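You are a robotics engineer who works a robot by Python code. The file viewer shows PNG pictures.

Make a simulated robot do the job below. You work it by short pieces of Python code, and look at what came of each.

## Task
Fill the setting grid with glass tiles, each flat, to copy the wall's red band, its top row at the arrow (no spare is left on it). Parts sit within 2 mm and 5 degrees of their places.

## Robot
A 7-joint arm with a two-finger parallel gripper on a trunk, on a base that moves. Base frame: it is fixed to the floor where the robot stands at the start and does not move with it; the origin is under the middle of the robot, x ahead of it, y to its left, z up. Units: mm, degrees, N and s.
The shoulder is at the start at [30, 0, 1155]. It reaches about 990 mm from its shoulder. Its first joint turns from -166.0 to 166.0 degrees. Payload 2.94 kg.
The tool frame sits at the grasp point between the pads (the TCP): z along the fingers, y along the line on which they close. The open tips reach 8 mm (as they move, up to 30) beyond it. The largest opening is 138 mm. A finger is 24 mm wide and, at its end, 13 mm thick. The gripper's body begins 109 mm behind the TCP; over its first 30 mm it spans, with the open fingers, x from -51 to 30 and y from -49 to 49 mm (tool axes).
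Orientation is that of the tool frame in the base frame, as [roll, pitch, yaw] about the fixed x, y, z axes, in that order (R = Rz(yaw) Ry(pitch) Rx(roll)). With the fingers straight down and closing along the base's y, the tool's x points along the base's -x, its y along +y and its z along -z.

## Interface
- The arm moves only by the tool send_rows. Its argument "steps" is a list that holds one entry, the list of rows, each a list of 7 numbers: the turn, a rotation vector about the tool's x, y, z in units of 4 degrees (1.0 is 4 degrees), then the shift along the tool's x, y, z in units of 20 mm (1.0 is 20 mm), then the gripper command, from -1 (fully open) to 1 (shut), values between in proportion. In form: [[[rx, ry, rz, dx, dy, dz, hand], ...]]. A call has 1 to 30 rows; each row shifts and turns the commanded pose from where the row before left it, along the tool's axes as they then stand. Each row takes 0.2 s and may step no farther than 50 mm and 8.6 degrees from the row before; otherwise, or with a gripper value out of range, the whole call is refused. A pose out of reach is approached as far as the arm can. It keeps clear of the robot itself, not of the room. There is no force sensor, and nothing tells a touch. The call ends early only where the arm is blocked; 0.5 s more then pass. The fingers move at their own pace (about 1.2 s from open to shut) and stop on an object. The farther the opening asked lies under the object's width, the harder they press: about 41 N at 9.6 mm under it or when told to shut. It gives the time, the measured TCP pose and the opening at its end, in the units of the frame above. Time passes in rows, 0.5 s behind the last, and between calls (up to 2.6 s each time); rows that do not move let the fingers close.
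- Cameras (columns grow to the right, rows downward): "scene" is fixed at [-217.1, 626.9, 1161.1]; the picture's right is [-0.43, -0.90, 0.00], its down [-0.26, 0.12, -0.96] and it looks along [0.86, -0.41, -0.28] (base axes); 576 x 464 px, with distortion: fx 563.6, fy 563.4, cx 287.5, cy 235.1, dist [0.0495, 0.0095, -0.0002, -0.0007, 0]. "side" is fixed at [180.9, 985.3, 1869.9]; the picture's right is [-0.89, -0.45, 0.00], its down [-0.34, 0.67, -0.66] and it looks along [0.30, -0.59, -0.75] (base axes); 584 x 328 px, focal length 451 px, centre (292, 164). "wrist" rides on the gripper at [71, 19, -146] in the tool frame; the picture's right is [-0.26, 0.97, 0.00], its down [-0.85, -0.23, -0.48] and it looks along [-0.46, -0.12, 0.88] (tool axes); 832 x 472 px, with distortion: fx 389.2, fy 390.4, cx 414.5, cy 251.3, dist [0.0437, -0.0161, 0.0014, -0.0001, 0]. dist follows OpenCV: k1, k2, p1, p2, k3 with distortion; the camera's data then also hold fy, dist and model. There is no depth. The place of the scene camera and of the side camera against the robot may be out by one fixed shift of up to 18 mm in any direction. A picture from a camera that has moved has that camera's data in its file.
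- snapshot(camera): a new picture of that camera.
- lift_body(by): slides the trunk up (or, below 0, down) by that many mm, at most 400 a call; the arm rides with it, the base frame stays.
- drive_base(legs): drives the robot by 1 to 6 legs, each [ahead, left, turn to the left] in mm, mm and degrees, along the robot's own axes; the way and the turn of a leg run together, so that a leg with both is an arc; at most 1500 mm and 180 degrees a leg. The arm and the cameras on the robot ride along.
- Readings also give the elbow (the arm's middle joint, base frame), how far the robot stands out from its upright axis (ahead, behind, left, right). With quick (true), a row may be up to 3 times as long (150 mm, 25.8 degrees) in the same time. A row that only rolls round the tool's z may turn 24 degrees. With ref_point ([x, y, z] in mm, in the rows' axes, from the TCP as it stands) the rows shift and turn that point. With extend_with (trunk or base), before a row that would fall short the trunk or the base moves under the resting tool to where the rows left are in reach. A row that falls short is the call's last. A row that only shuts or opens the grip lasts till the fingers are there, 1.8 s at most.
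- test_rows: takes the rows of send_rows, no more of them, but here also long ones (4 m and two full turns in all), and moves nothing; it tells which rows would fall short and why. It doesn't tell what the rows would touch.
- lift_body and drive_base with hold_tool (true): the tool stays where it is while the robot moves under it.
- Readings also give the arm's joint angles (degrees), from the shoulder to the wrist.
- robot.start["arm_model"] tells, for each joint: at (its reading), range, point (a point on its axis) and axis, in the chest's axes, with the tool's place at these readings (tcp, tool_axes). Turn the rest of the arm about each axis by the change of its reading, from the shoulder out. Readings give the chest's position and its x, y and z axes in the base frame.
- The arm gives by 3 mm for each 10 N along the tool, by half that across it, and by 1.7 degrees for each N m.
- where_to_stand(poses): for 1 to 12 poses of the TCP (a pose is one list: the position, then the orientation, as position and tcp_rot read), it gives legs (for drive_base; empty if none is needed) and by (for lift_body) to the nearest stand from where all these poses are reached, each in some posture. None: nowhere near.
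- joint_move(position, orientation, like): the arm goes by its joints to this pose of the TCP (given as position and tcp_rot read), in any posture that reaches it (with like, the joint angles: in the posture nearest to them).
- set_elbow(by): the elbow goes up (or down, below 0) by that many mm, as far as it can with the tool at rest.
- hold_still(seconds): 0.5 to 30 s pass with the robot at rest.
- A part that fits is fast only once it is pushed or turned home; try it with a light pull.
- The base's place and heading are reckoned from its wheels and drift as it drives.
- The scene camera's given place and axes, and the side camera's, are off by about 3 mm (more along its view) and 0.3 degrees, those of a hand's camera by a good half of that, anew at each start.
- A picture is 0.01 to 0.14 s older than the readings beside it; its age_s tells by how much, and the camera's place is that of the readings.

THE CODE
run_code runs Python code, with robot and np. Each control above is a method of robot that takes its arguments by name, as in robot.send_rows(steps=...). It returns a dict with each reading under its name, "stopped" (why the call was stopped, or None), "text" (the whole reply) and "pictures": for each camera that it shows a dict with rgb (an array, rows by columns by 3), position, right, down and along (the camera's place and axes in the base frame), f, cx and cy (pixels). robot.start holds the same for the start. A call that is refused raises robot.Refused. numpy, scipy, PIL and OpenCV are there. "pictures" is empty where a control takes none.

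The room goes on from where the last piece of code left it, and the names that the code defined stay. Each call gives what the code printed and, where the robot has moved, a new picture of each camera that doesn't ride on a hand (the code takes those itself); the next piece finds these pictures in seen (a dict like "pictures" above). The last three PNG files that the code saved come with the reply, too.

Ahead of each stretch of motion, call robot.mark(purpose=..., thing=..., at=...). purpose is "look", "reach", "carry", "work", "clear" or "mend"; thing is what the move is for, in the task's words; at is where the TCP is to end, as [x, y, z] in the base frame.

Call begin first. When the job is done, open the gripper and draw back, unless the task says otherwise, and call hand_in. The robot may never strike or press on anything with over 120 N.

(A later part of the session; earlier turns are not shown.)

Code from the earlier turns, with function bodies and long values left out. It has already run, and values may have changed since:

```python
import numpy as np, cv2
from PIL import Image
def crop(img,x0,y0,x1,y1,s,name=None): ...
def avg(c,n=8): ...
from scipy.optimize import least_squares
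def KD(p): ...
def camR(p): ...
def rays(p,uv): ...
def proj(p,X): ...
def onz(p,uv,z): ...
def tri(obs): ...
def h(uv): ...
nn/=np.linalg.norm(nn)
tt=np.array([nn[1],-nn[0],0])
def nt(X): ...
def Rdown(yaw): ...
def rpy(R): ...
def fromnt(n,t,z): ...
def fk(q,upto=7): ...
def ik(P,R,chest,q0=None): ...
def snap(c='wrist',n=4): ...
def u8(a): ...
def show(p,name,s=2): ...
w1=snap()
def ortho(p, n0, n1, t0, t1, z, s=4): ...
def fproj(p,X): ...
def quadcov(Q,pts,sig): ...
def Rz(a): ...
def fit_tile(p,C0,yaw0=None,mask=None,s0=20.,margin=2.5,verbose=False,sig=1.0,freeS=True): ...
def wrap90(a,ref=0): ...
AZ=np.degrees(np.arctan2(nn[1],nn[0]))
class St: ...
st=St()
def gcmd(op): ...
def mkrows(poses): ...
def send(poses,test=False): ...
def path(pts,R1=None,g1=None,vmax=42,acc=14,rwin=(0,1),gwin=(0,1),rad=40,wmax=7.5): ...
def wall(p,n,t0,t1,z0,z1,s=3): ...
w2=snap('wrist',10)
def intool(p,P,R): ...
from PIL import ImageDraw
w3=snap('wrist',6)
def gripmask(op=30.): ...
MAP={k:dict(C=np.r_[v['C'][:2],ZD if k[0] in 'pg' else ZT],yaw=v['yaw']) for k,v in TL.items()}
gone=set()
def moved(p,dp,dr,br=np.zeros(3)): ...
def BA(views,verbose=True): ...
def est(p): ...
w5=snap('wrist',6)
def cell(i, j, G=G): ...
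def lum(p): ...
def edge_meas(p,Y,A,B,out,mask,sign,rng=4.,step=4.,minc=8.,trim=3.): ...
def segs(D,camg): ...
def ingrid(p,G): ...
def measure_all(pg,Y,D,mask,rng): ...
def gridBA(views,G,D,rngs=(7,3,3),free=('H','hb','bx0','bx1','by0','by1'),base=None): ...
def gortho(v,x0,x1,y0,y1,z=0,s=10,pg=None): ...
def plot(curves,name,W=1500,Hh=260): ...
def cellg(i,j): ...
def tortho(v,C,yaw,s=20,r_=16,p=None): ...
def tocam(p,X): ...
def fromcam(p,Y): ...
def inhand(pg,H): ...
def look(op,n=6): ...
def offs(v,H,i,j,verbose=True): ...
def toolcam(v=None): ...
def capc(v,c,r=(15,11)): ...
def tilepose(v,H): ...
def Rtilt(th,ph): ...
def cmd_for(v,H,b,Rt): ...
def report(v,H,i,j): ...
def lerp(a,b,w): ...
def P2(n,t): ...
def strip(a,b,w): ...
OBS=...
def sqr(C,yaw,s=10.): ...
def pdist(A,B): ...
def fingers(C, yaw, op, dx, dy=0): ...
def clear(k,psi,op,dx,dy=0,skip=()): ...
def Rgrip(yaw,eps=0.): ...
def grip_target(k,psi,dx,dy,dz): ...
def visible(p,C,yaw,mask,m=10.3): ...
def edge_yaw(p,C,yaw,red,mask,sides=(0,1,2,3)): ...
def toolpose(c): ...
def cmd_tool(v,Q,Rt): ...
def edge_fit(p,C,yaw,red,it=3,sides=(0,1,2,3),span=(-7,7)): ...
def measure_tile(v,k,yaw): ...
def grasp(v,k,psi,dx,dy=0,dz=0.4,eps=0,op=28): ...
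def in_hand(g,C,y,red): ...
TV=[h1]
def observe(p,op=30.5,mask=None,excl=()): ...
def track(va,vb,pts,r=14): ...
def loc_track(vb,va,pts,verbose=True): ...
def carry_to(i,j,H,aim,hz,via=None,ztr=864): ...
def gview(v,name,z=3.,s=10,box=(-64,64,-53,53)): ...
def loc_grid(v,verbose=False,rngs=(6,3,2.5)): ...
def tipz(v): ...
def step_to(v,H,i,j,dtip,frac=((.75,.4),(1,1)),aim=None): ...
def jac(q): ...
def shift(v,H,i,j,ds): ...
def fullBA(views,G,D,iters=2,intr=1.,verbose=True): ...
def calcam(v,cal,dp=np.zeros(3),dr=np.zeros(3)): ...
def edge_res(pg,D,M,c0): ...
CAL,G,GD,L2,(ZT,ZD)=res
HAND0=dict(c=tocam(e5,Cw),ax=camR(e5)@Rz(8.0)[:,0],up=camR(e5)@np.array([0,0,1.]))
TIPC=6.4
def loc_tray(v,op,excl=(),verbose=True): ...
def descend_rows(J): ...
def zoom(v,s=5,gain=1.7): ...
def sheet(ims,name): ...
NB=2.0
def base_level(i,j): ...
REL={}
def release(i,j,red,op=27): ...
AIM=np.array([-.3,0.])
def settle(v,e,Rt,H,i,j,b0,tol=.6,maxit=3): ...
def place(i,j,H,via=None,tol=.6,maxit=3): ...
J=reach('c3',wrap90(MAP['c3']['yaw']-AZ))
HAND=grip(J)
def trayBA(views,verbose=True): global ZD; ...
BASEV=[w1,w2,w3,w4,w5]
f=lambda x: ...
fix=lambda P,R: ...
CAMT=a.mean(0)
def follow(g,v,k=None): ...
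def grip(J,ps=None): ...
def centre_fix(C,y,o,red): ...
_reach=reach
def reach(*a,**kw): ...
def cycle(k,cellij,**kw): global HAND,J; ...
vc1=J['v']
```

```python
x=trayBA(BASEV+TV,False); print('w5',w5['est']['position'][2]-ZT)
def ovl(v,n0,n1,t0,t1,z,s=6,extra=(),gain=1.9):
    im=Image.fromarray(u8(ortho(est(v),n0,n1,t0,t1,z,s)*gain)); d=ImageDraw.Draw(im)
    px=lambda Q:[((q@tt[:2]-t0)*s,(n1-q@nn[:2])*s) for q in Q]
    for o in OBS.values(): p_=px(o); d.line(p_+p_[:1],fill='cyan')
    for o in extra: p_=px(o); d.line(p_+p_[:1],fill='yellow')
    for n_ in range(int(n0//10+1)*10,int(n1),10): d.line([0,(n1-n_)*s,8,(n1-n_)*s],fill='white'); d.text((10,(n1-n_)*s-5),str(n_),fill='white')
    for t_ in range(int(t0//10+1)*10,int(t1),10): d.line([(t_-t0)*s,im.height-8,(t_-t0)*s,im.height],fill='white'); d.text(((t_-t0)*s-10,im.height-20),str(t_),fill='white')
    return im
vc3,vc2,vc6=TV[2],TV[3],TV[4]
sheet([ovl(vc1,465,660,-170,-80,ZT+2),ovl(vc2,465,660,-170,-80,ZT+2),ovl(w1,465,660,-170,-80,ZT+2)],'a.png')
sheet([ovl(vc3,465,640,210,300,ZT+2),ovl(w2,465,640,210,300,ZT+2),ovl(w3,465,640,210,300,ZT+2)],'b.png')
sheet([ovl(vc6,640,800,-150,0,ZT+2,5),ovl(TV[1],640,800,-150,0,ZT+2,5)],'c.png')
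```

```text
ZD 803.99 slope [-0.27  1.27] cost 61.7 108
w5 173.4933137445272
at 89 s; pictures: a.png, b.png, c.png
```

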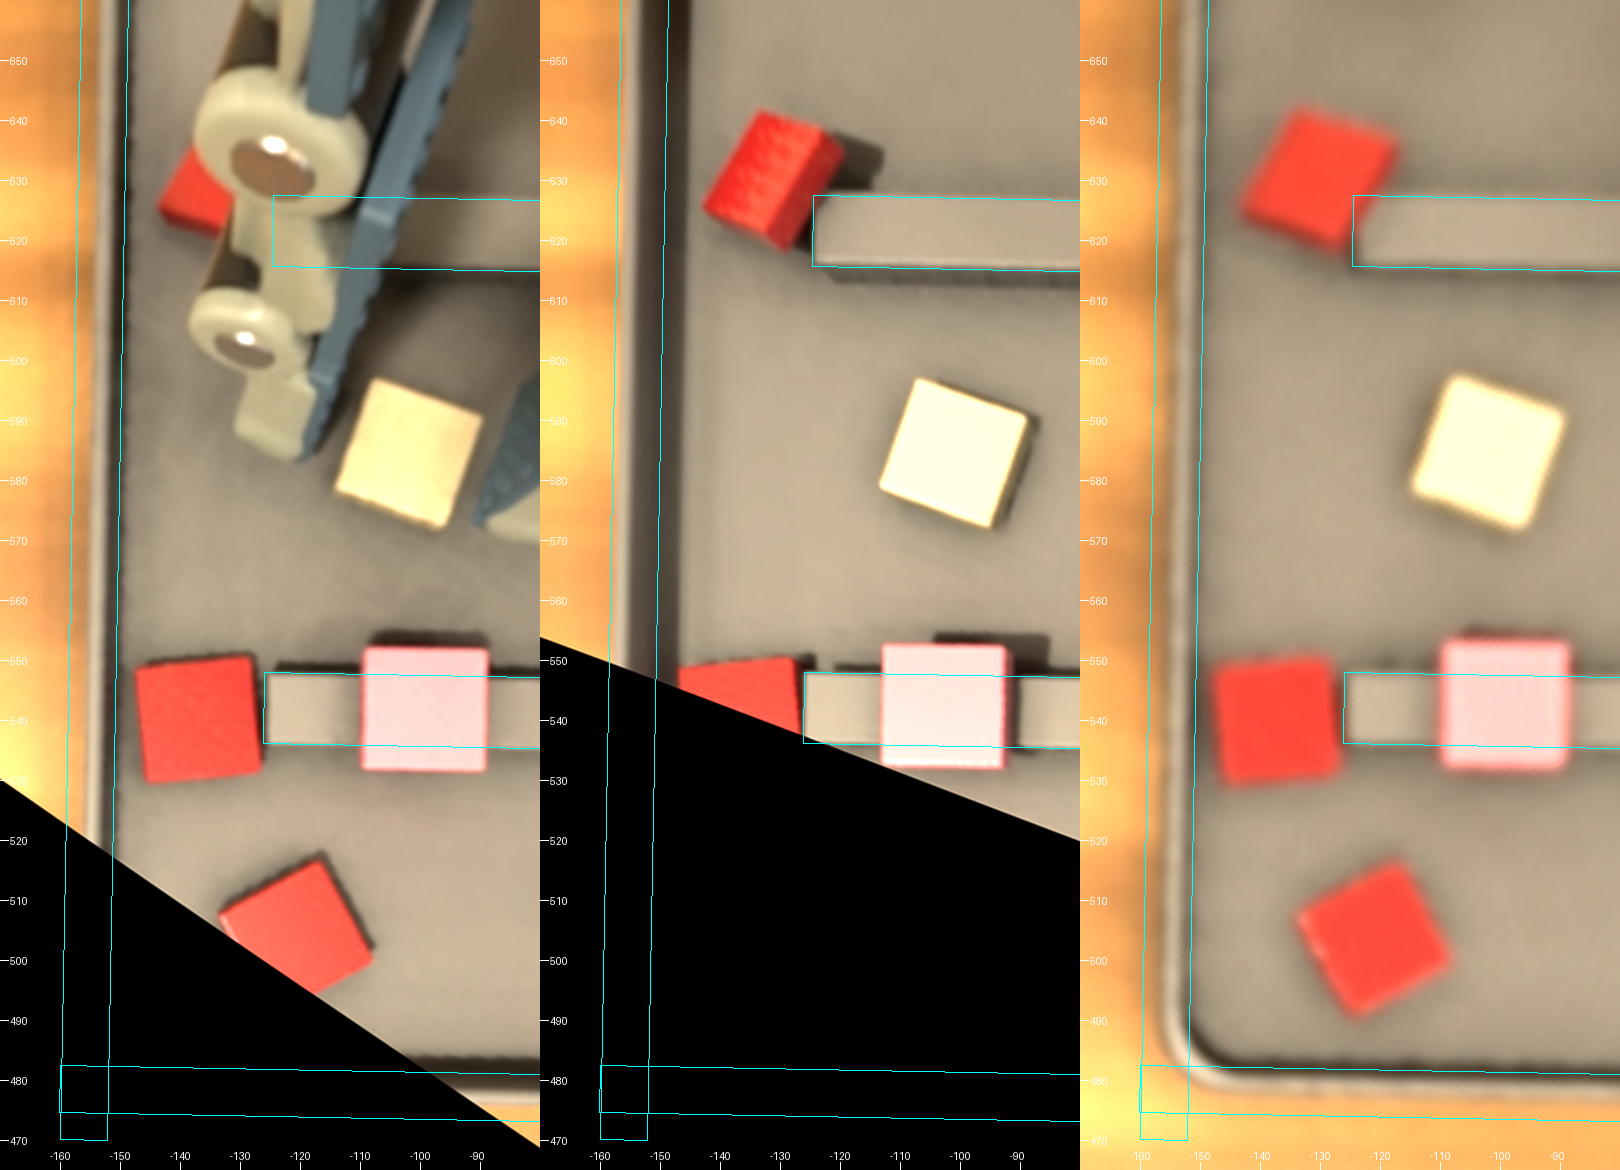

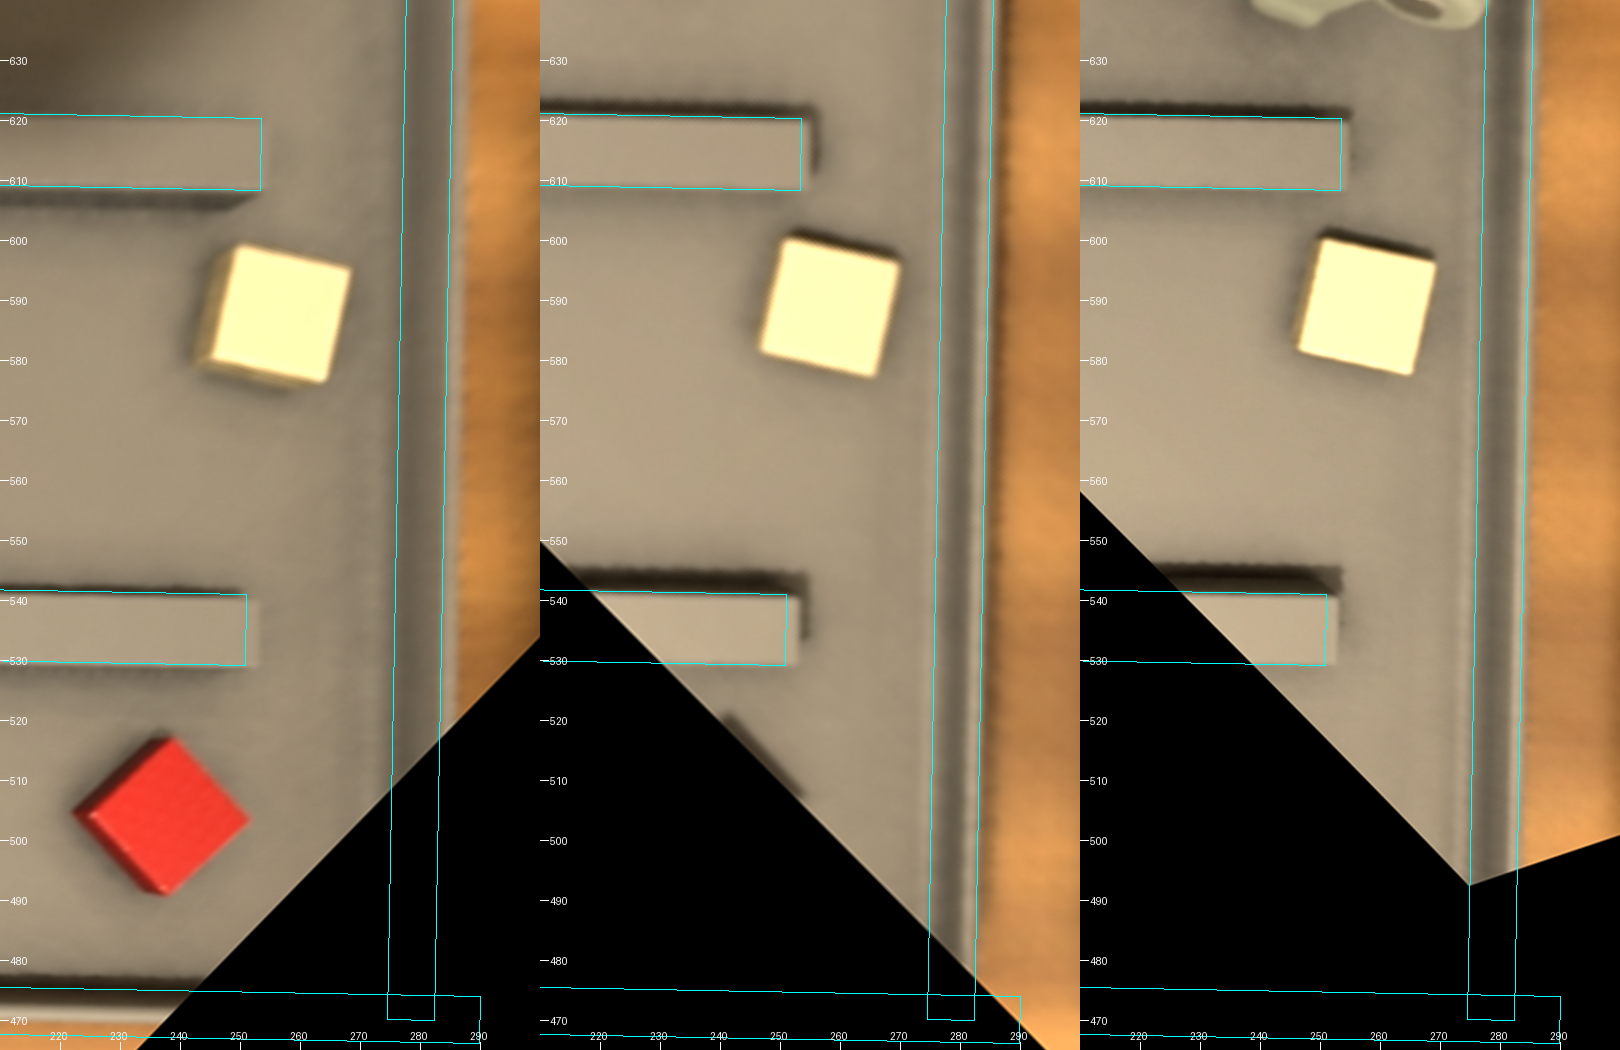

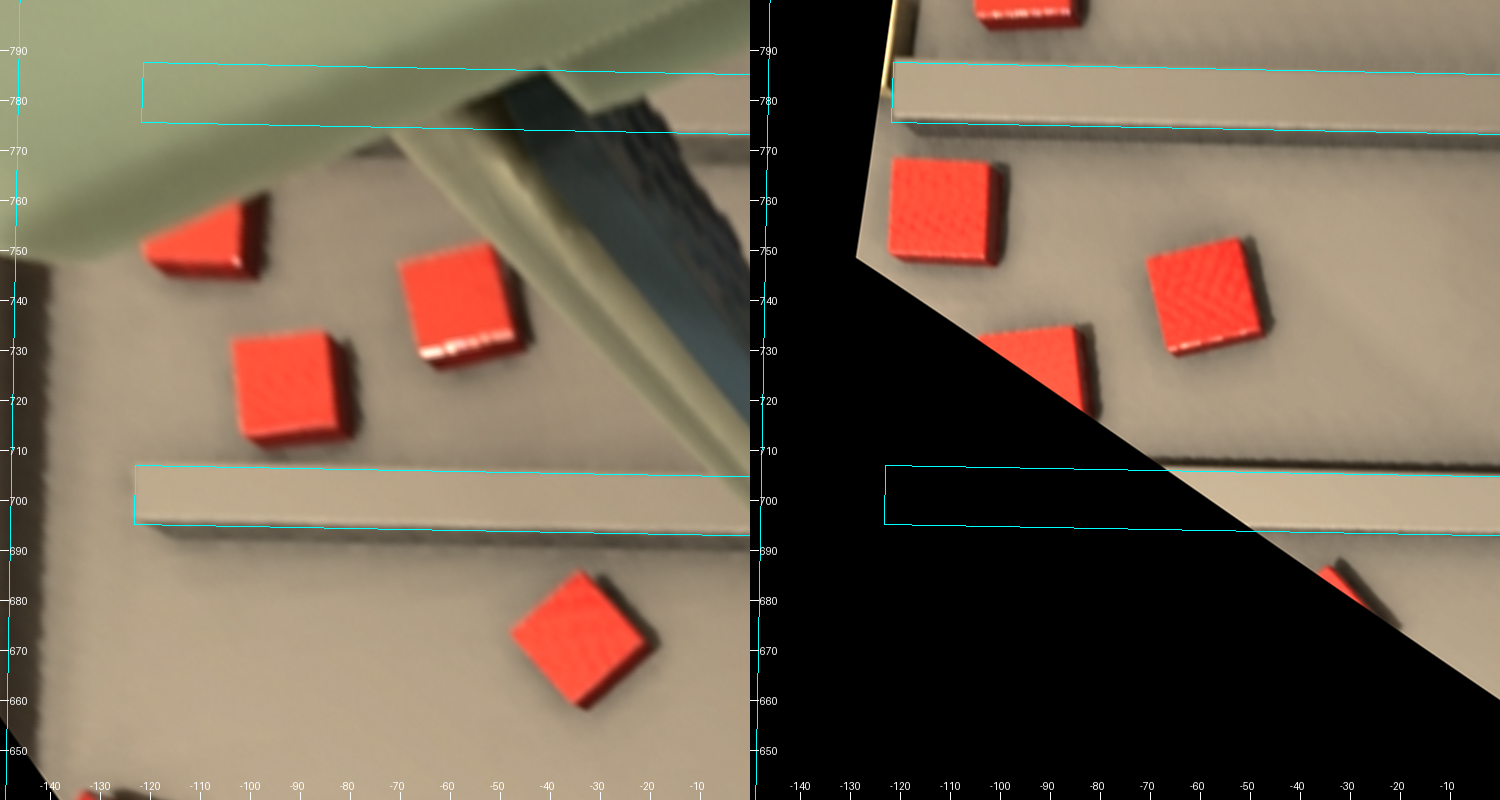

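```python
OBS.update({'rib1':strip((542,-126),(535,253),12),'rib2':strip((621.7,-124.3),(614.3,255.3),12),'rib3':strip((701,-123),(694,256.5),12),'rib4':strip((781.5,-121.5),(774,258),12),
 'rimL':strip((470,-157.7),(850,-150.7),8),'rimN':strip((477.8,-160),(469.3,290),8),'rimR':strip((470,282.5),(850,289.5),8)})
def best_grip(k,skip=(),dxs=np.arange(-10,10.1,1)):
    p0=wrap90(MAP[k]['yaw']-AZ); out=[]
    for psi in(p0,p0-90*np.sign(p0)):
        b=None
        for op in(23,24,25,26,28):
            for dy in(-1,-.5,0,.5,1):
                for dx in dxs:
                    c=clear(k,psi,op,dx,dy,skip); m=min(c[0],(op-20)/2-abs(dy)); sc_=min(m,3.5)-.06*abs(dx)-(.02*max(0,c[2]-792))
                    if b is None or sc_>b[0]: b=(sc_,round(psi,1),op,dx,dy,round(m,1),c)
        out.append(b[1:])
    return out
for k,skip in(('r4',()),('r10',()),('r5',()),('r7',()),('r6',()),('r6',('r7',)),('r7',('r6',)),('r8',('r6','r7')),('r1',()),('r1',('r2',)),('r2',()),('r2',('r1',)),('c4',()),('c5',()),('c8',()),('c9',())):
    print(k,skip,*best_grip(k,skip),sep='  ')
```

```text
r4  ()  (-14.5, 28, -1.0, -0.5, 3.5, (3.5, 'rib1', 572.1))  (75.5, 23, -10.0, 1, -3.0, (-3.0, 'rib1', 568.3))
r10  ()  (44.9, 23, -3.0, 0, 1.5, (1.5, 'rimN', 566.7))  (-45.1, 23, -3.0, 0, 1.5, (1.7, 'rimN', 566.7))
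r5  ()  (43.2, 23, -10.0, 0, 1.2, (1.2, 'rib3', 731.6))  (-46.8, 23, -10.0, -0.5, 1.0, (1.2, 'rib3', 731.6))
r7  ()  (14.1, 24, 0.0, 0, 1.6, (1.6, 'r6', 801.3))  (-75.9, 28, 0.0, -0.5, 3.5, (3.7, 'rib4', 799.4))
r6  ()  (6.3, 24, -1.0, 0, 1.6, (1.6, 'r7', 778.7))  (-83.7, 23, 10.0, 1, -5.6, (-5.6, 'rib3', 780.0))
r6  ('r7',)  (6.3, 28, 1.0, -0.5, 3.5, (3.7, 'rib3', 780.7))  (-83.7, 23, 10.0, 1, -5.6, (-5.6, 'rib3', 780.0))
r7  ('r6',)  (14.1, 28, 0.0, 0.5, 3.5, (13.9, 'rib4', 801.2))  (-75.9, 28, 0.0, -0.5, 3.5, (3.7, 'rib4', 799.4))
r8  ('r6', 'r7')  (-3.3, 28, 0.0, -0.5, 3.5, (4.3, 'rib4', 812.3))  (86.7, 23, 0.0, 1, -7.6, (-7.6, 'rib4', 809.5))
r1  ()  (28.7, 25, 3.0, 0, 2.2, (2.2, 'rimN', 570.8))  (-61.3, 23, 8.0, 1, 0.1, (0.1, 'rib1', 572.1))
r1  ('r2',)  (28.7, 25, 3.0, 0, 2.2, (2.2, 'rimN', 570.8))  (-61.3, 23, 8.0, 1, 0.1, (0.1, 'rib1', 572.1))
r2  ()  (5.6, 28, 10.0, 1, -8.7, (-8.7, 'rimL', 604.8))  (-84.4, 23, 1.0, 0, 1.5, (1.6, 'rimL', 593.2))
r2  ('r1',)  (5.6, 28, 10.0, 1, -8.7, (-8.7, 'rimL', 604.8))  (-84.4, 28, 4.0, -0.5, 3.5, (4.3, 'rimL', 593.0))
c4  ()  (-11.5, 28, 0.0, -0.5, 3.5, (5.6, 'rimN', 557.2))  (78.5, 23, 10.0, -1, -1.1, (-1.1, 'rimN', 558.8))
c5  ()  (-29.3, 28, 0.0, -0.5, 3.5, (4.0, 'rimN', 567.4))  (60.7, 23, -1.0, -0.5, 0.2, (0.2, 'rib1', 566.9))
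c8  ()  (-12.5, 23, -10.0, 1, -1.6, (-1.6, 'rimR', 637.7))  (77.5, 23, -5.0, 1, 0.5, (0.5, 'rimR', 643.7))
c9  ()  (35.0, 28, 0.0, 0.5, 3.5, (7.7, 'rimR', 799.8))  (-55.0, 28, 0.0, -0.5, 3.5, (4.9, 'rib4', 799.2))
at 89 s; pictures: none, as the robot has not moved
```

```python
import inspect
for k,v in MAP.items():
    if k not in gone: print(k, nt(v['C']), round(wrap90(v['yaw']-AZ),1))
print(AIM,NB,TIPC,HAND0)
```

```text
r1 [ 503.7 -120.5  797.5] 28.7
r2 [ 540.2 -137.   797.5] 5.6
r3 [ 630.1 -128.7  797.2] -23.5
r4 [513.6 -13.1 797.4] -14.5
r5 [673.6 -35.6 797.5] 43.2
r6 [724.5 -94.5 797.6] 6.3
r7 [741.8 -59.8 797.6] 14.1
r8 [ 759.1 -113.2  797.6] -3.3
r9 [807.7 -96.4 797.7] 3.0
r10 [503.8 240.  797.1] 44.9
c4 [499.2 102.9 797.2] -11.5
c5 [503.2 169.2 797.2] -29.3
c7 [ 795.1 -131.9  797.7] -7.3
c8 [588.6 258.9 797.1] -12.5
c9 [734.8 247.1 797.2] 35.0
p1 [ 541.5 -100.4  804.3] -0.5
p2 [775.5 178.8 804.1] 0.0
g1 [538.2  64.  804.1] -0.2
g2 [695.4 176.9 804.1] -0.1
r14 [808.1 247.6 797.3] 6.9
c10 [820.7  60.9 797.5] 17.0
[-0.3  0. ] 2.0 6.4 {'c': array([ -2.10328948, -18.79176866, 187.16991185]), 'ax': array([0.26489534, 0.84820955, 0.4586622 ]), 'up': array([ 0.00447276,  0.47456798, -0.88020749])}
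at 89 s; pictures: none, as the robot has not moved
```

```python
gview(st.v,'c.png',s=7)
s_=robot.snapshot(camera='side'); Image.fromarray(s_['pictures']['side']['rgb']).resize((1168,656),Image.LANCZOS).save('a.png')
show(st.v,'b.png',1)
```

```text
at 89 s; pictures: c.png, a.png, b.png
```

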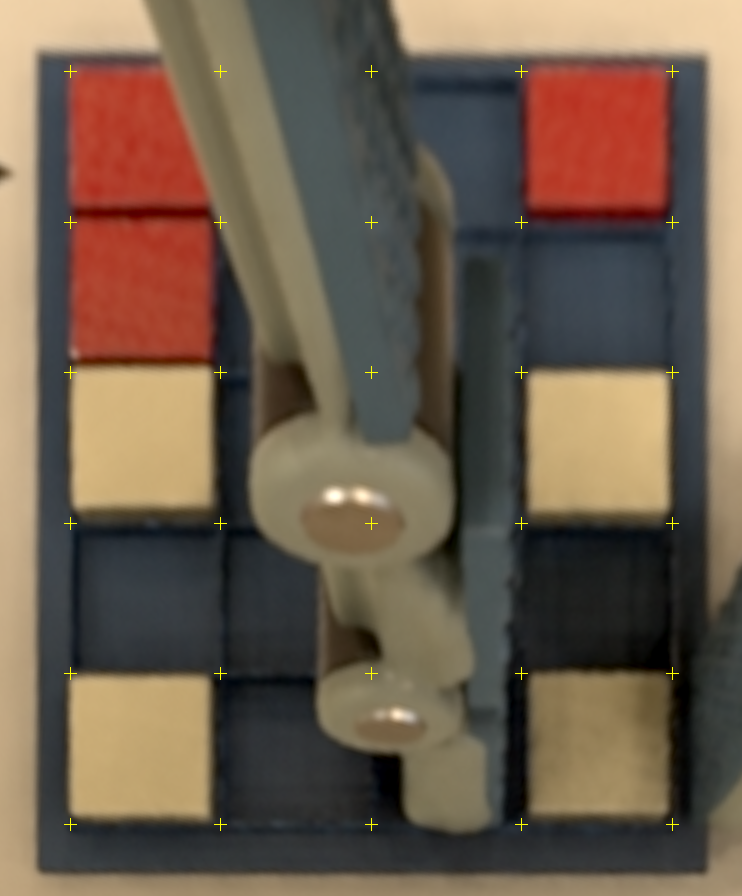

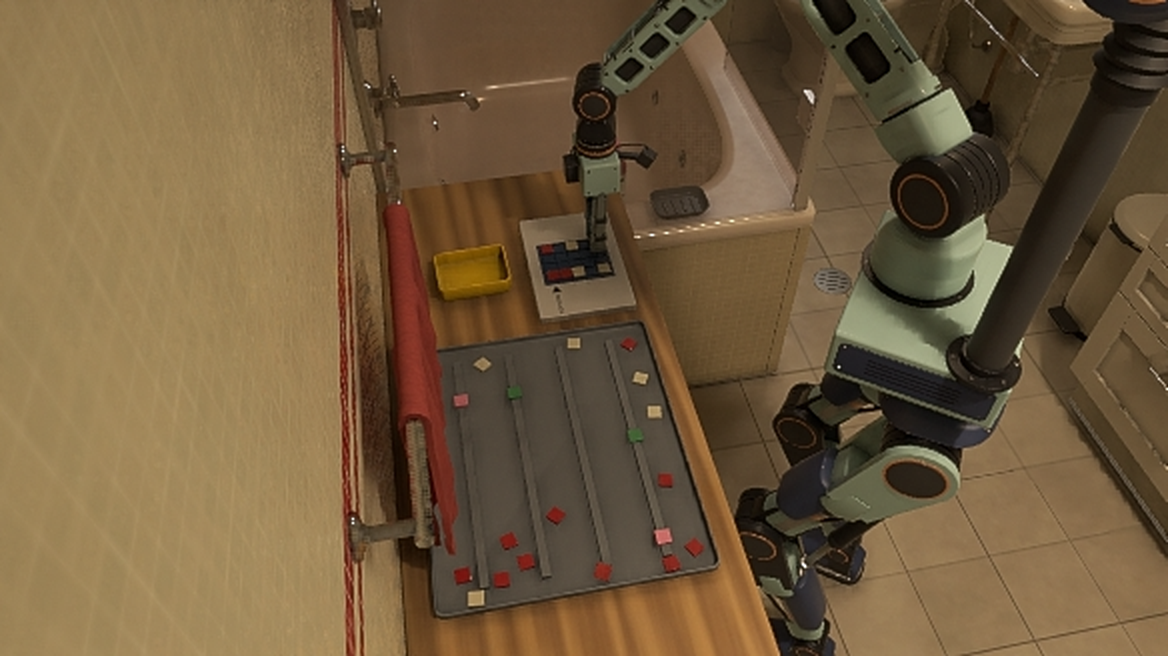

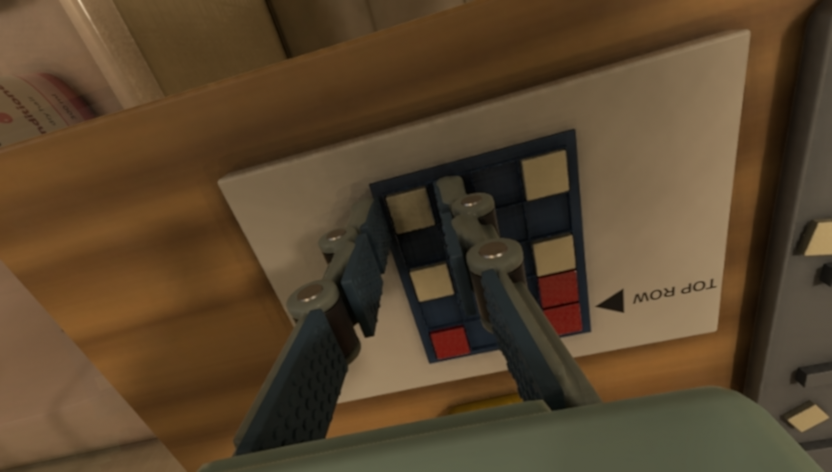

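```python
for dx in (0,-1,-2,-3): print(dx, clear('r4',-14.5,28,dx))
cycle('r4',(1,3),psi=-14.5,dx=-1,op=28); gview(st.v,'c.png',s=7)
```

```text
0 (2.4, 'rib1', 573.2)
-1 (3.4, 'rib1', 572.3)
-2 (4.3, 'rib1', 571.3)
-3 (5.3, 'rib1', 570.3)
r4 clearance (3.4, 'rib1', 572.3)
t=92.3 rows=16 nt=[514.5 -14.7 833.1] err=[ 0.6  1.6 -0.5] rot err=[ 0.    0.   -0.08] op=26.8 q=[-39.4, 39.2, 20.4, 122.3, -32.9, 23.8, 62.3] 
  tray fit: d [ 0.02  0.38  0.82 -0.02 -0.06  0.01] cam-cmd [ 0.28  0.82 -0.11] {'r1': [0.4, -0.1], 'r10': [-0.4, 0.2], 'c4': [1.7, 0.1], 'c5': [-0.2, -0.0], 'p1': [-0.6, -0.0]}
  r4: moved [ 0.04 -0.4 ] size 20.05 x 19.45 yaw map -14.47 now -14.61 [-15.8, -13.2, -14.2, -14.6]
  tool now [-0.17  1.2   8.43]
ZD 804.11 slope [-0.19  1.74] cost 54.4 77
  r4: moved [ 0.14 -0.26] size 20.02 x 19.43 yaw map -14.47 now -14.58 [-15.8, -13.2, -14.2, -14.6]
  tool after map update [-0.08  1.18  8.2 ]
t=93.7 rows=5 nt=[511.1 -14.  822.8] err=[-1.3  0.3 -2. ] rot err=[0.   0.   0.02] op=19.4 q=[-40.4, 40.3, 19.1, 122.3, -33.6, 22.4, 63.0] 
  descent error [-0.4   0.21 -0.24] 5 marks
  in hand: pre-grip [ 1.57 -0.41  0.92] now [ 1.54 -0.    0.92] edges {0: (-0.5, 9.61), 2: (0.3, 10.54), 3: (0.2, 9.46)}
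t=97.5 rows=16 nt=[570.3 466.5 843.6] err=[-0.3  0.4 -1.6] rot err=[ 0.18 -0.03 -0.12] op=19.4 q=[20.1, 55.2, 29.2, 87.2, -33.5, 46.6, -15.3] 
  bottom centre off [-0.98  0.13  6.39] yaw 0.04 tilt [-0.04  0.08]
    tips 3.03
    held edges {0: (-2.3, 9.33), 2: (1.2, 10.75), 3: (-0.4, 9.47)}
t=98.4 rows=4 nt=[571.4 466.4 842.6] err=[-0.1  0.8  0.1] rot err=[ 0.11  0.05 -0.12] op=19.4 q=[19.9, 55.5, 29.0, 87.0, -33.5, 46.6, -15.2] 
  bottom centre off [-0.05  0.58  4.67] yaw 0.04 tilt [-0.05  0.08]
    tips over ribs 1.3 asked [ 0.68 -0.13 -2.68] got [ 0.93  0.45 -1.72]
t=99.4 rows=3 nt=[571.1 466.4 842.4] err=[-0.4  1.1  0.8] rot err=[0.11 0.05 0.08] op=19.4 q=[19.9, 55.4, 29.0, 87.1, -33.5, 46.4, -15.2] 
  bottom centre off [-0.45  0.28  4.43] yaw 0.06 tilt [0.05 0.09]
    tips over ribs 1.07 asked [-0.2  -0.46 -0.95] got [-0.4  -0.3  -0.24]
t=100.4 rows=3 nt=[570.5 466.3 840.4] err=[-1.2  0.9 -0.5] rot err=[ 0.04 -0.01  0.08] op=19.4 q=[19.9, 55.5, 28.9, 87.0, -33.6, 46.4, -15.2] 
  bottom centre off [-0.44 -0.2   4.26] yaw 0.05 tilt [-0.04 -0.06]
    tips over ribs 0.88 asked [ 0.12 -0.22 -0.72] got [ 0.01 -0.48 -0.17]
t=101.3 rows=1 nt=[570.2 468.2 840.7] err=[-0.3 -0.8 -0.2] rot err=[ 0.04 -0.01  0.08] op=26.8 q=[19.9, 55.6, 28.9, 87.0, -33.7, 46.4, -15.2] 
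  SET (1, 3) [-0.77 -0.25] yaw 0.25 size 20.01 19.5 tips -0.0
at 101 s; pictures: scene, side, a.png, b.png, c.png
```

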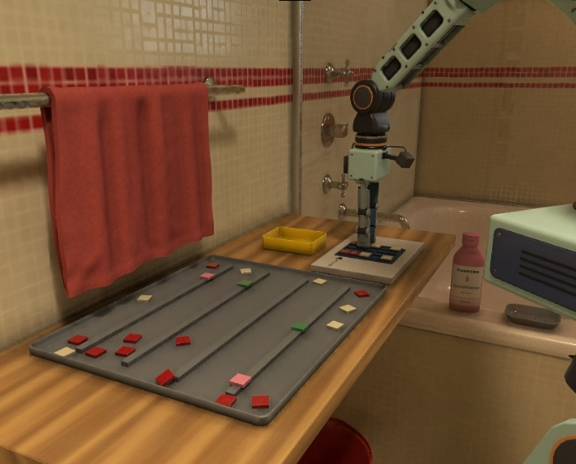

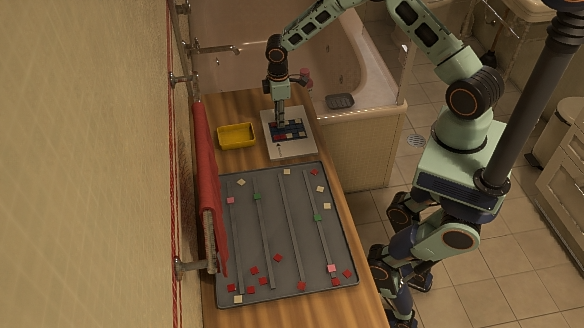

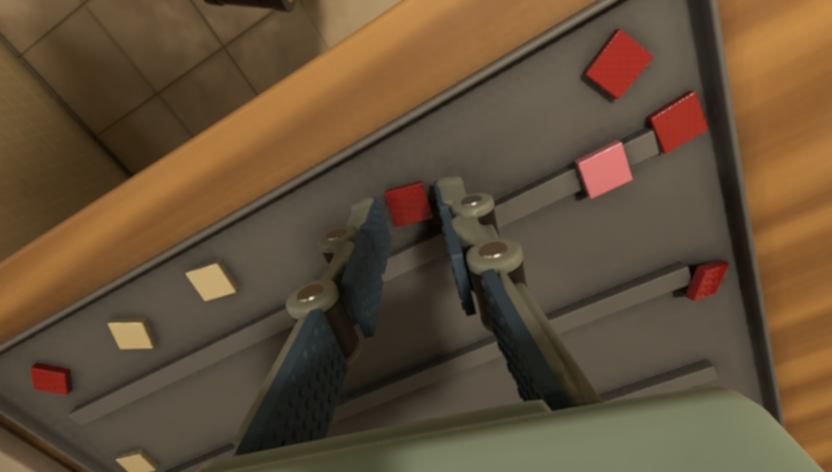

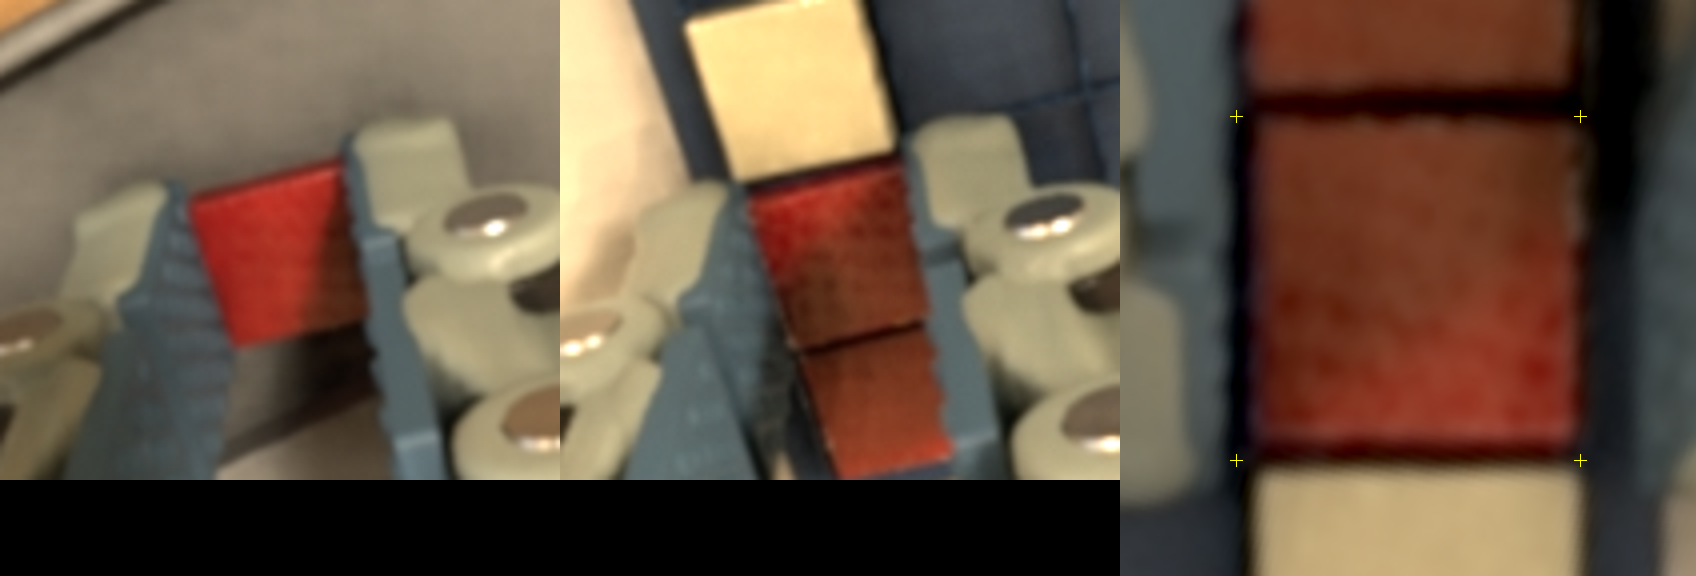

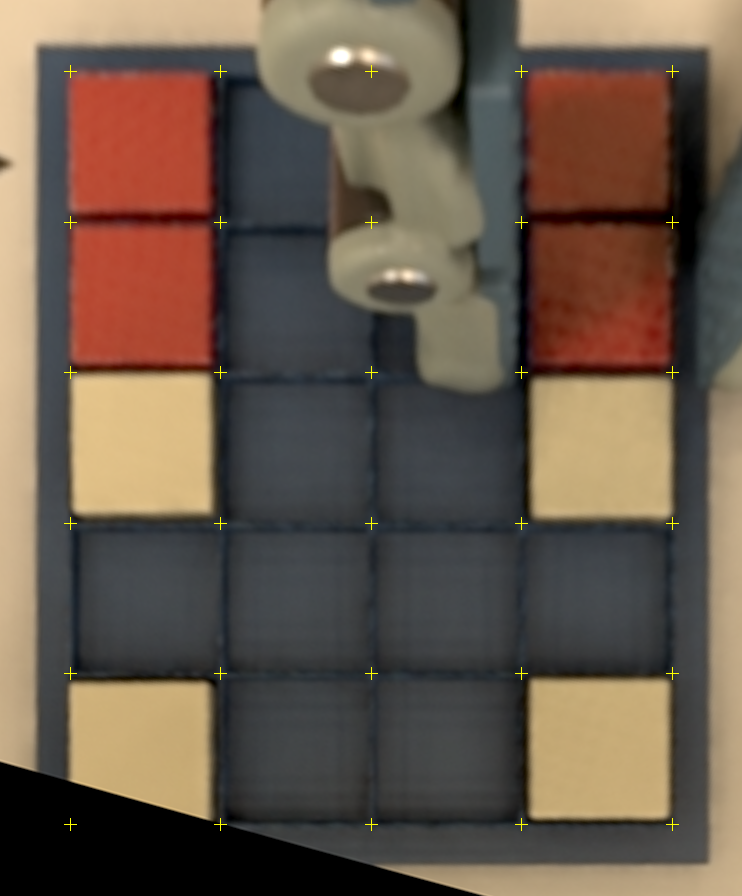

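```python
for k in ['r10','r5','r7','r6','r1','c4','c5','c9']: print(k,best_grip(k))
for psi in (44.9,-45.1):
    for op in (23,24,25,26):
        print(psi,op,[ (dx,)+clear('r10',psi,op,dx)[:2] for dx in (-6,-5,-4,-3,-2,-1,0,1,2,3)])
```

```text
r10 [(44.9, 23, -3.0, 0, 1.5, (1.5, 'rimN', 566.7)), (-45.1, 23, -3.0, 0, 1.5, (1.7, 'rimN', 566.7))]
r5 [(43.2, 23, -10.0, 0, 1.5, (1.6, 'rib3', 731.3)), (-46.8, 23, -10.0, 0, 1.1, (1.1, 'rib3', 731.6))]
r7 [(14.1, 23, 0.0, 0, 1.5, (2.0, 'r6', 800.9)), (-75.9, 28, 0.0, -0.5, 3.5, (4.1, 'rib4', 798.9))]
r6 [(6.3, 23, 0.0, 0, 1.5, (1.8, 'r7', 779.3)), (-83.7, 23, 10.0, 1, -6.0, (-6.0, 'rib3', 779.6))]
r1 [(28.7, 24, 3.0, 0, 2.0, (2.2, 'rimN', 570.6)), (-61.3, 23, 8.0, 1, 0.1, (0.1, 'rimN', 571.9))]
c4 [(-11.5, 28, 0.0, -0.5, 3.5, (5.2, 'rimN', 556.8)), (78.5, 23, 10.0, -1, -1.5, (-1.5, 'rimN', 558.4))]
c5 [(-29.3, 28, 0.0, -0.5, 3.5, (4.0, 'rimN', 567.5)), (60.7, 23, 0.0, 0, 0.1, (0.1, 'rib1', 566.9))]
c9 [(35.0, 28, 0.0, 0.5, 3.5, (7.5, 'rimR', 799.5)), (-55.0, 28, 0.0, -0.5, 3.5, (5.1, 'rib3', 798.9))]
44.9 23 [(-6, -0.6, 'rimN'), (-5, 0.1, 'rimN'), (-4, 0.8, 'rimN'), (-3, 1.5, 'rimN'), (-2, 0.9, 'rib1'), (-1, 0.2, 'rib1'), (0, -0.5, 'rib1'), (1, -1.2, 'rib1'), (2, -1.9, 'rib1'), (3, -2.6, 'rib1')]
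44.9 24 [(-6, -0.9, 'rimN'), (-5, -0.3, 'rimN'), (-4, 0.4, 'rimN'), (-3, 1.1, 'rimN'), (-2, 0.5, 'rib1'), (-1, -0.2, 'rib1'), (0, -0.9, 'rib1'), (1, -1.6, 'rib1'), (2, -2.3, 'rib1'), (3, -3.0, 'rib1')]
44.9 25 [(-6, -1.3, 'rimN'), (-5, -0.6, 'rimN'), (-4, 0.1, 'rimN'), (-3, 0.8, 'rimN'), (-2, 0.2, 'rib1'), (-1, -0.5, 'rib1'), (0, -1.2, 'rib1'), (1, -1.9, 'rib1'), (2, -2.6, 'rib1'), (3, -3.3, 'rib1')]
44.9 26 [(-6, -1.7, 'rimN'), (-5, -1.0, 'rimN'), (-4, -0.3, 'rimN'), (-3, 0.4, 'rimN'), (-2, -0.2, 'rib1'), (-1, -0.9, 'rib1'), (0, -1.6, 'rib1'), (1, -2.3, 'rib1'), (2, -3.0, 'rib1'), (3, -3.7, 'rib1')]
-45.1 23 [(-6, -0.4, 'rimN'), (-5, 0.3, 'rimN'), (-4, 1.0, 'rimN'), (-3, 1.7, 'rimN'), (-2, 1.2, 'rib1'), (-1, 0.5, 'rib1'), (0, -0.2, 'rib1'), (1, -0.9, 'rib1'), (2, -1.6, 'rib1'), (3, -2.4, 'rib1')]
-45.1 24 [(-6, -0.8, 'rimN'), (-5, -0.1, 'rimN'), (-4, 0.7, 'rimN'), (-3, 1.4, 'rimN'), (-2, 0.9, 'rib1'), (-1, 0.2, 'rib1'), (0, -0.6, 'rib1'), (1, -1.3, 'rib1'), (2, -2.0, 'rib1'), (3, -2.7, 'rib1')]
-45.1 25 [(-6, -1.1, 'rimN'), (-5, -0.4, 'rimN'), (-4, 0.3, 'rimN'), (-3, 1.0, 'rimN'), (-2, 0.5, 'rib1'), (-1, -0.2, 'rib1'), (0, -0.9, 'rib1'), (1, -1.6, 'rib1'), (2, -2.3, 'rib1'), (3, -3.1, 'rib1')]
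-45.1 26 [(-6, -1.5, 'rimN'), (-5, -0.8, 'rimN'), (-4, -0.0, 'rimN'), (-3, 0.7, 'rimN'), (-2, 0.2, 'rib1'), (-1, -0.5, 'rib1'), (0, -1.3, 'rib1'), (1, -2.0, 'rib1'), (2, -2.7, 'rib1'), (3, -3.4, 'rib1')]
at 101 s; pictures: none, as the robot has not moved
```

```python
def descend(J):
    ps=descend_rows(J); send(ps); g=look(J['op'],8); follow(g,J['v'],J['k']); J['pre']=g
    Q,Rt=toolpose(g['est']); d=Rz(J['y']).T@(Q-J['C']); print('  tool at tile',d.round(2),'wanted',J['dx'],J['dy'],J['dz']); return d
J=reach('r10',-45.1,dx=-3,op=23.5); show(J['v'],'a.png',1)
C=J['C']; n_,t_=C@nn,C@tt
ovl(J['v'],n_-45,n_+45,t_-45,t_+50,ZT+2,s=8,extra=fingers(C,J['y'],23,-3)).save('b.png')
```

```text
r10 clearance (1.6, 'rimN', 566.7)
t=104.0 rows=11 nt=[502.3 239.1 832. ] err=[ 0.9 -1.1 -1.2] rot err=[0.01 0.1  0.02] op=23.2 q=[-7.2, 37.4, 14.2, 124.6, -24.9, 20.7, 48.9] 
  tray fit: d [-0.42  1.3  -0.14 -0.01  0.19  0.01] cam-cmd [ 0.23  0.57 -0.91] {'c5': [0.7, 0.1], 'g2': [-0.4, -0.6]}
  r10: moved [-0.07 -0.61] size 20.41 x 19.20 yaw map 44.90 now 42.70 [42.6, 42.9, 43.6, 42.0]
  tool now [-3.46  1.05  7.28]
ZD 804.44 slope [0.25 1.24] cost 55.9 67
  r10: moved [ 0.33 -0.61] size 20.42 x 19.20 yaw map 44.90 now 42.68 [42.6, 42.9, 43.5, 42.0]
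  tool after map update [-3.48  1.05  7.34]
at 104 s; pictures: scene, side, a.png, b.png
```

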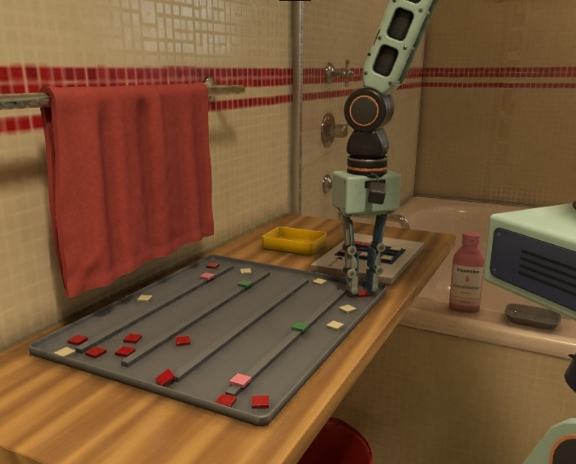

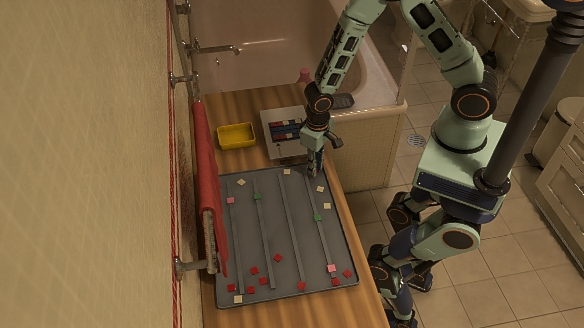

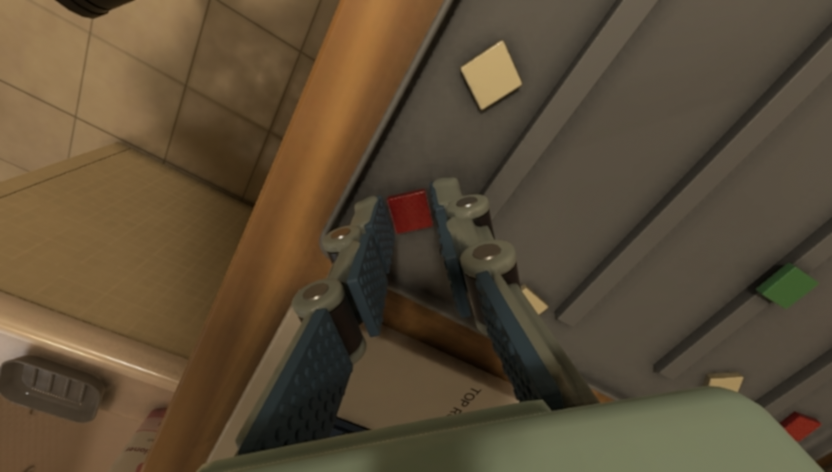

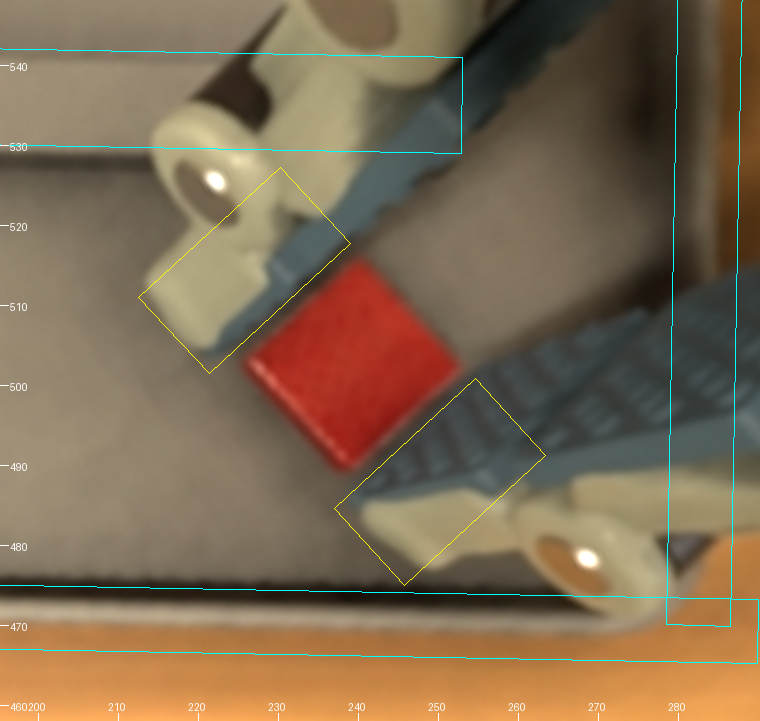

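```python
d=descend(J); zoom(J['pre'],5).save('a.png')
```

```text
t=104.9 rows=3 nt=[501.6 238.1 824.3] err=[-0.7  0.3 -1. ] rot err=[0.02 0.1  0.15] op=23.2 q=[-8.1, 38.6, 12.9, 124.4, -24.5, 19.5, 50.6] 
  descent error [-0.8   0.02 -0.03] 1 marks
  tool at tile [-2.81 -0.   -0.2 ] wanted -3 0 -0.55
at 105 s; pictures: scene, side, a.png
```

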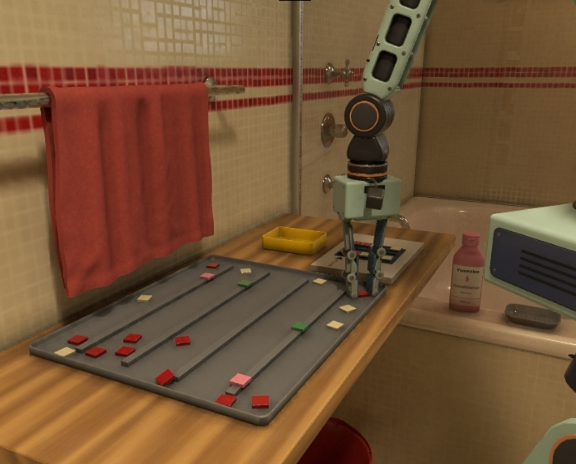

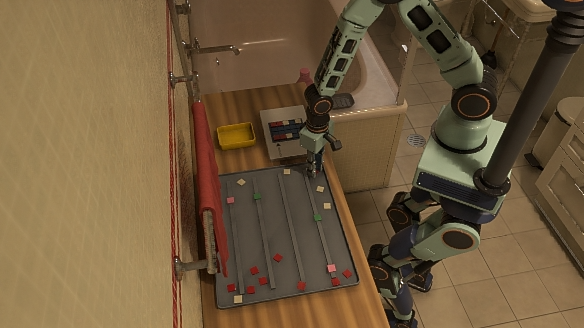

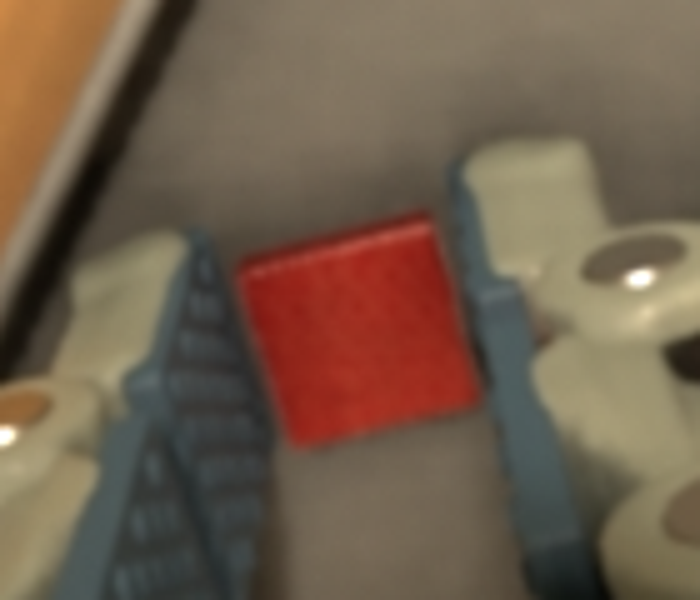

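```python
def close_place(J,cellij,down=0.):
    global HAND
    HAND=grip(J,ps=([(st.P+[0,0,-down],st.R,st.g)] if down else []))
    im=place(*cellij,HAND); sheet([zoom(J['g'],4),zoom(REL[cellij][0],4,2.4),im],'b.png'); gview(st.v,'c.png',s=7)
print(base_level(3,3))
close_place(J,(3,3),down=.4)
```

```text
0.0
t=105.8 rows=3 nt=[501.6 238.1 824.4] err=[-0.7  0.3 -0.5] rot err=[0.02 0.1  0.15] op=19.7 q=[-8.1, 38.6, 12.9, 124.4, -24.5, 19.5, 50.6] 
  descent error [-0.8   0.1  -0.02] 1 marks
  in hand: pre-grip [ 2.78 -0.08  0.58] now [2.91 0.   0.58] edges {0: (-0.3, 9.95), 2: (0.1, 10.57), 3: (-0.3, 9.44)}
t=108.6 rows=12 nt=[524.8 466.2 845.3] err=[-1.1 -0.7 -0.1] rot err=[-0.13 -0.13 -0.32] op=19.7 q=[24.8, 51.3, 29.4, 95.8, -35.0, 42.4, -15.2] 
  bottom centre off [-0.76 -0.17  6.86] yaw -0.15 tilt [-0.24 -0.05]
    tips 3.82
    held edges {0: (-1.1, 9.9), 2: (0.4, 10.8), 3: (-0.9, 9.48)}
t=109.6 rows=4 nt=[525.8 466.5 842. ] err=[-0.4 -0.7  0. ] rot err=[-0.19 -0.05 -0.32] op=19.7 q=[24.5, 51.7, 29.2, 95.6, -35.1, 42.2, -15.0] 
  bottom centre off [-0.52  0.13  3.98] yaw -0.21 tilt [-0.24 -0.08]
    tips over ribs 0.93 asked [ 0.46  0.17 -3.47] got [ 0.24  0.3  -2.88]
t=110.1 rows=1 nt=[526.8 465.2 840.3] err=[-0.4  0.9 -1.7] rot err=[ 0.17 -0.03 -0.02] op=26.9 q=[24.7, 51.7, 29.3, 95.8, -35.1, 42.0, -15.3] 
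  SET (3, 3) [-0.78  0.05] yaw 0.33 size 20.27 19.68 tips -0.0
at 110 s; pictures: scene, side, b.png, c.png
```

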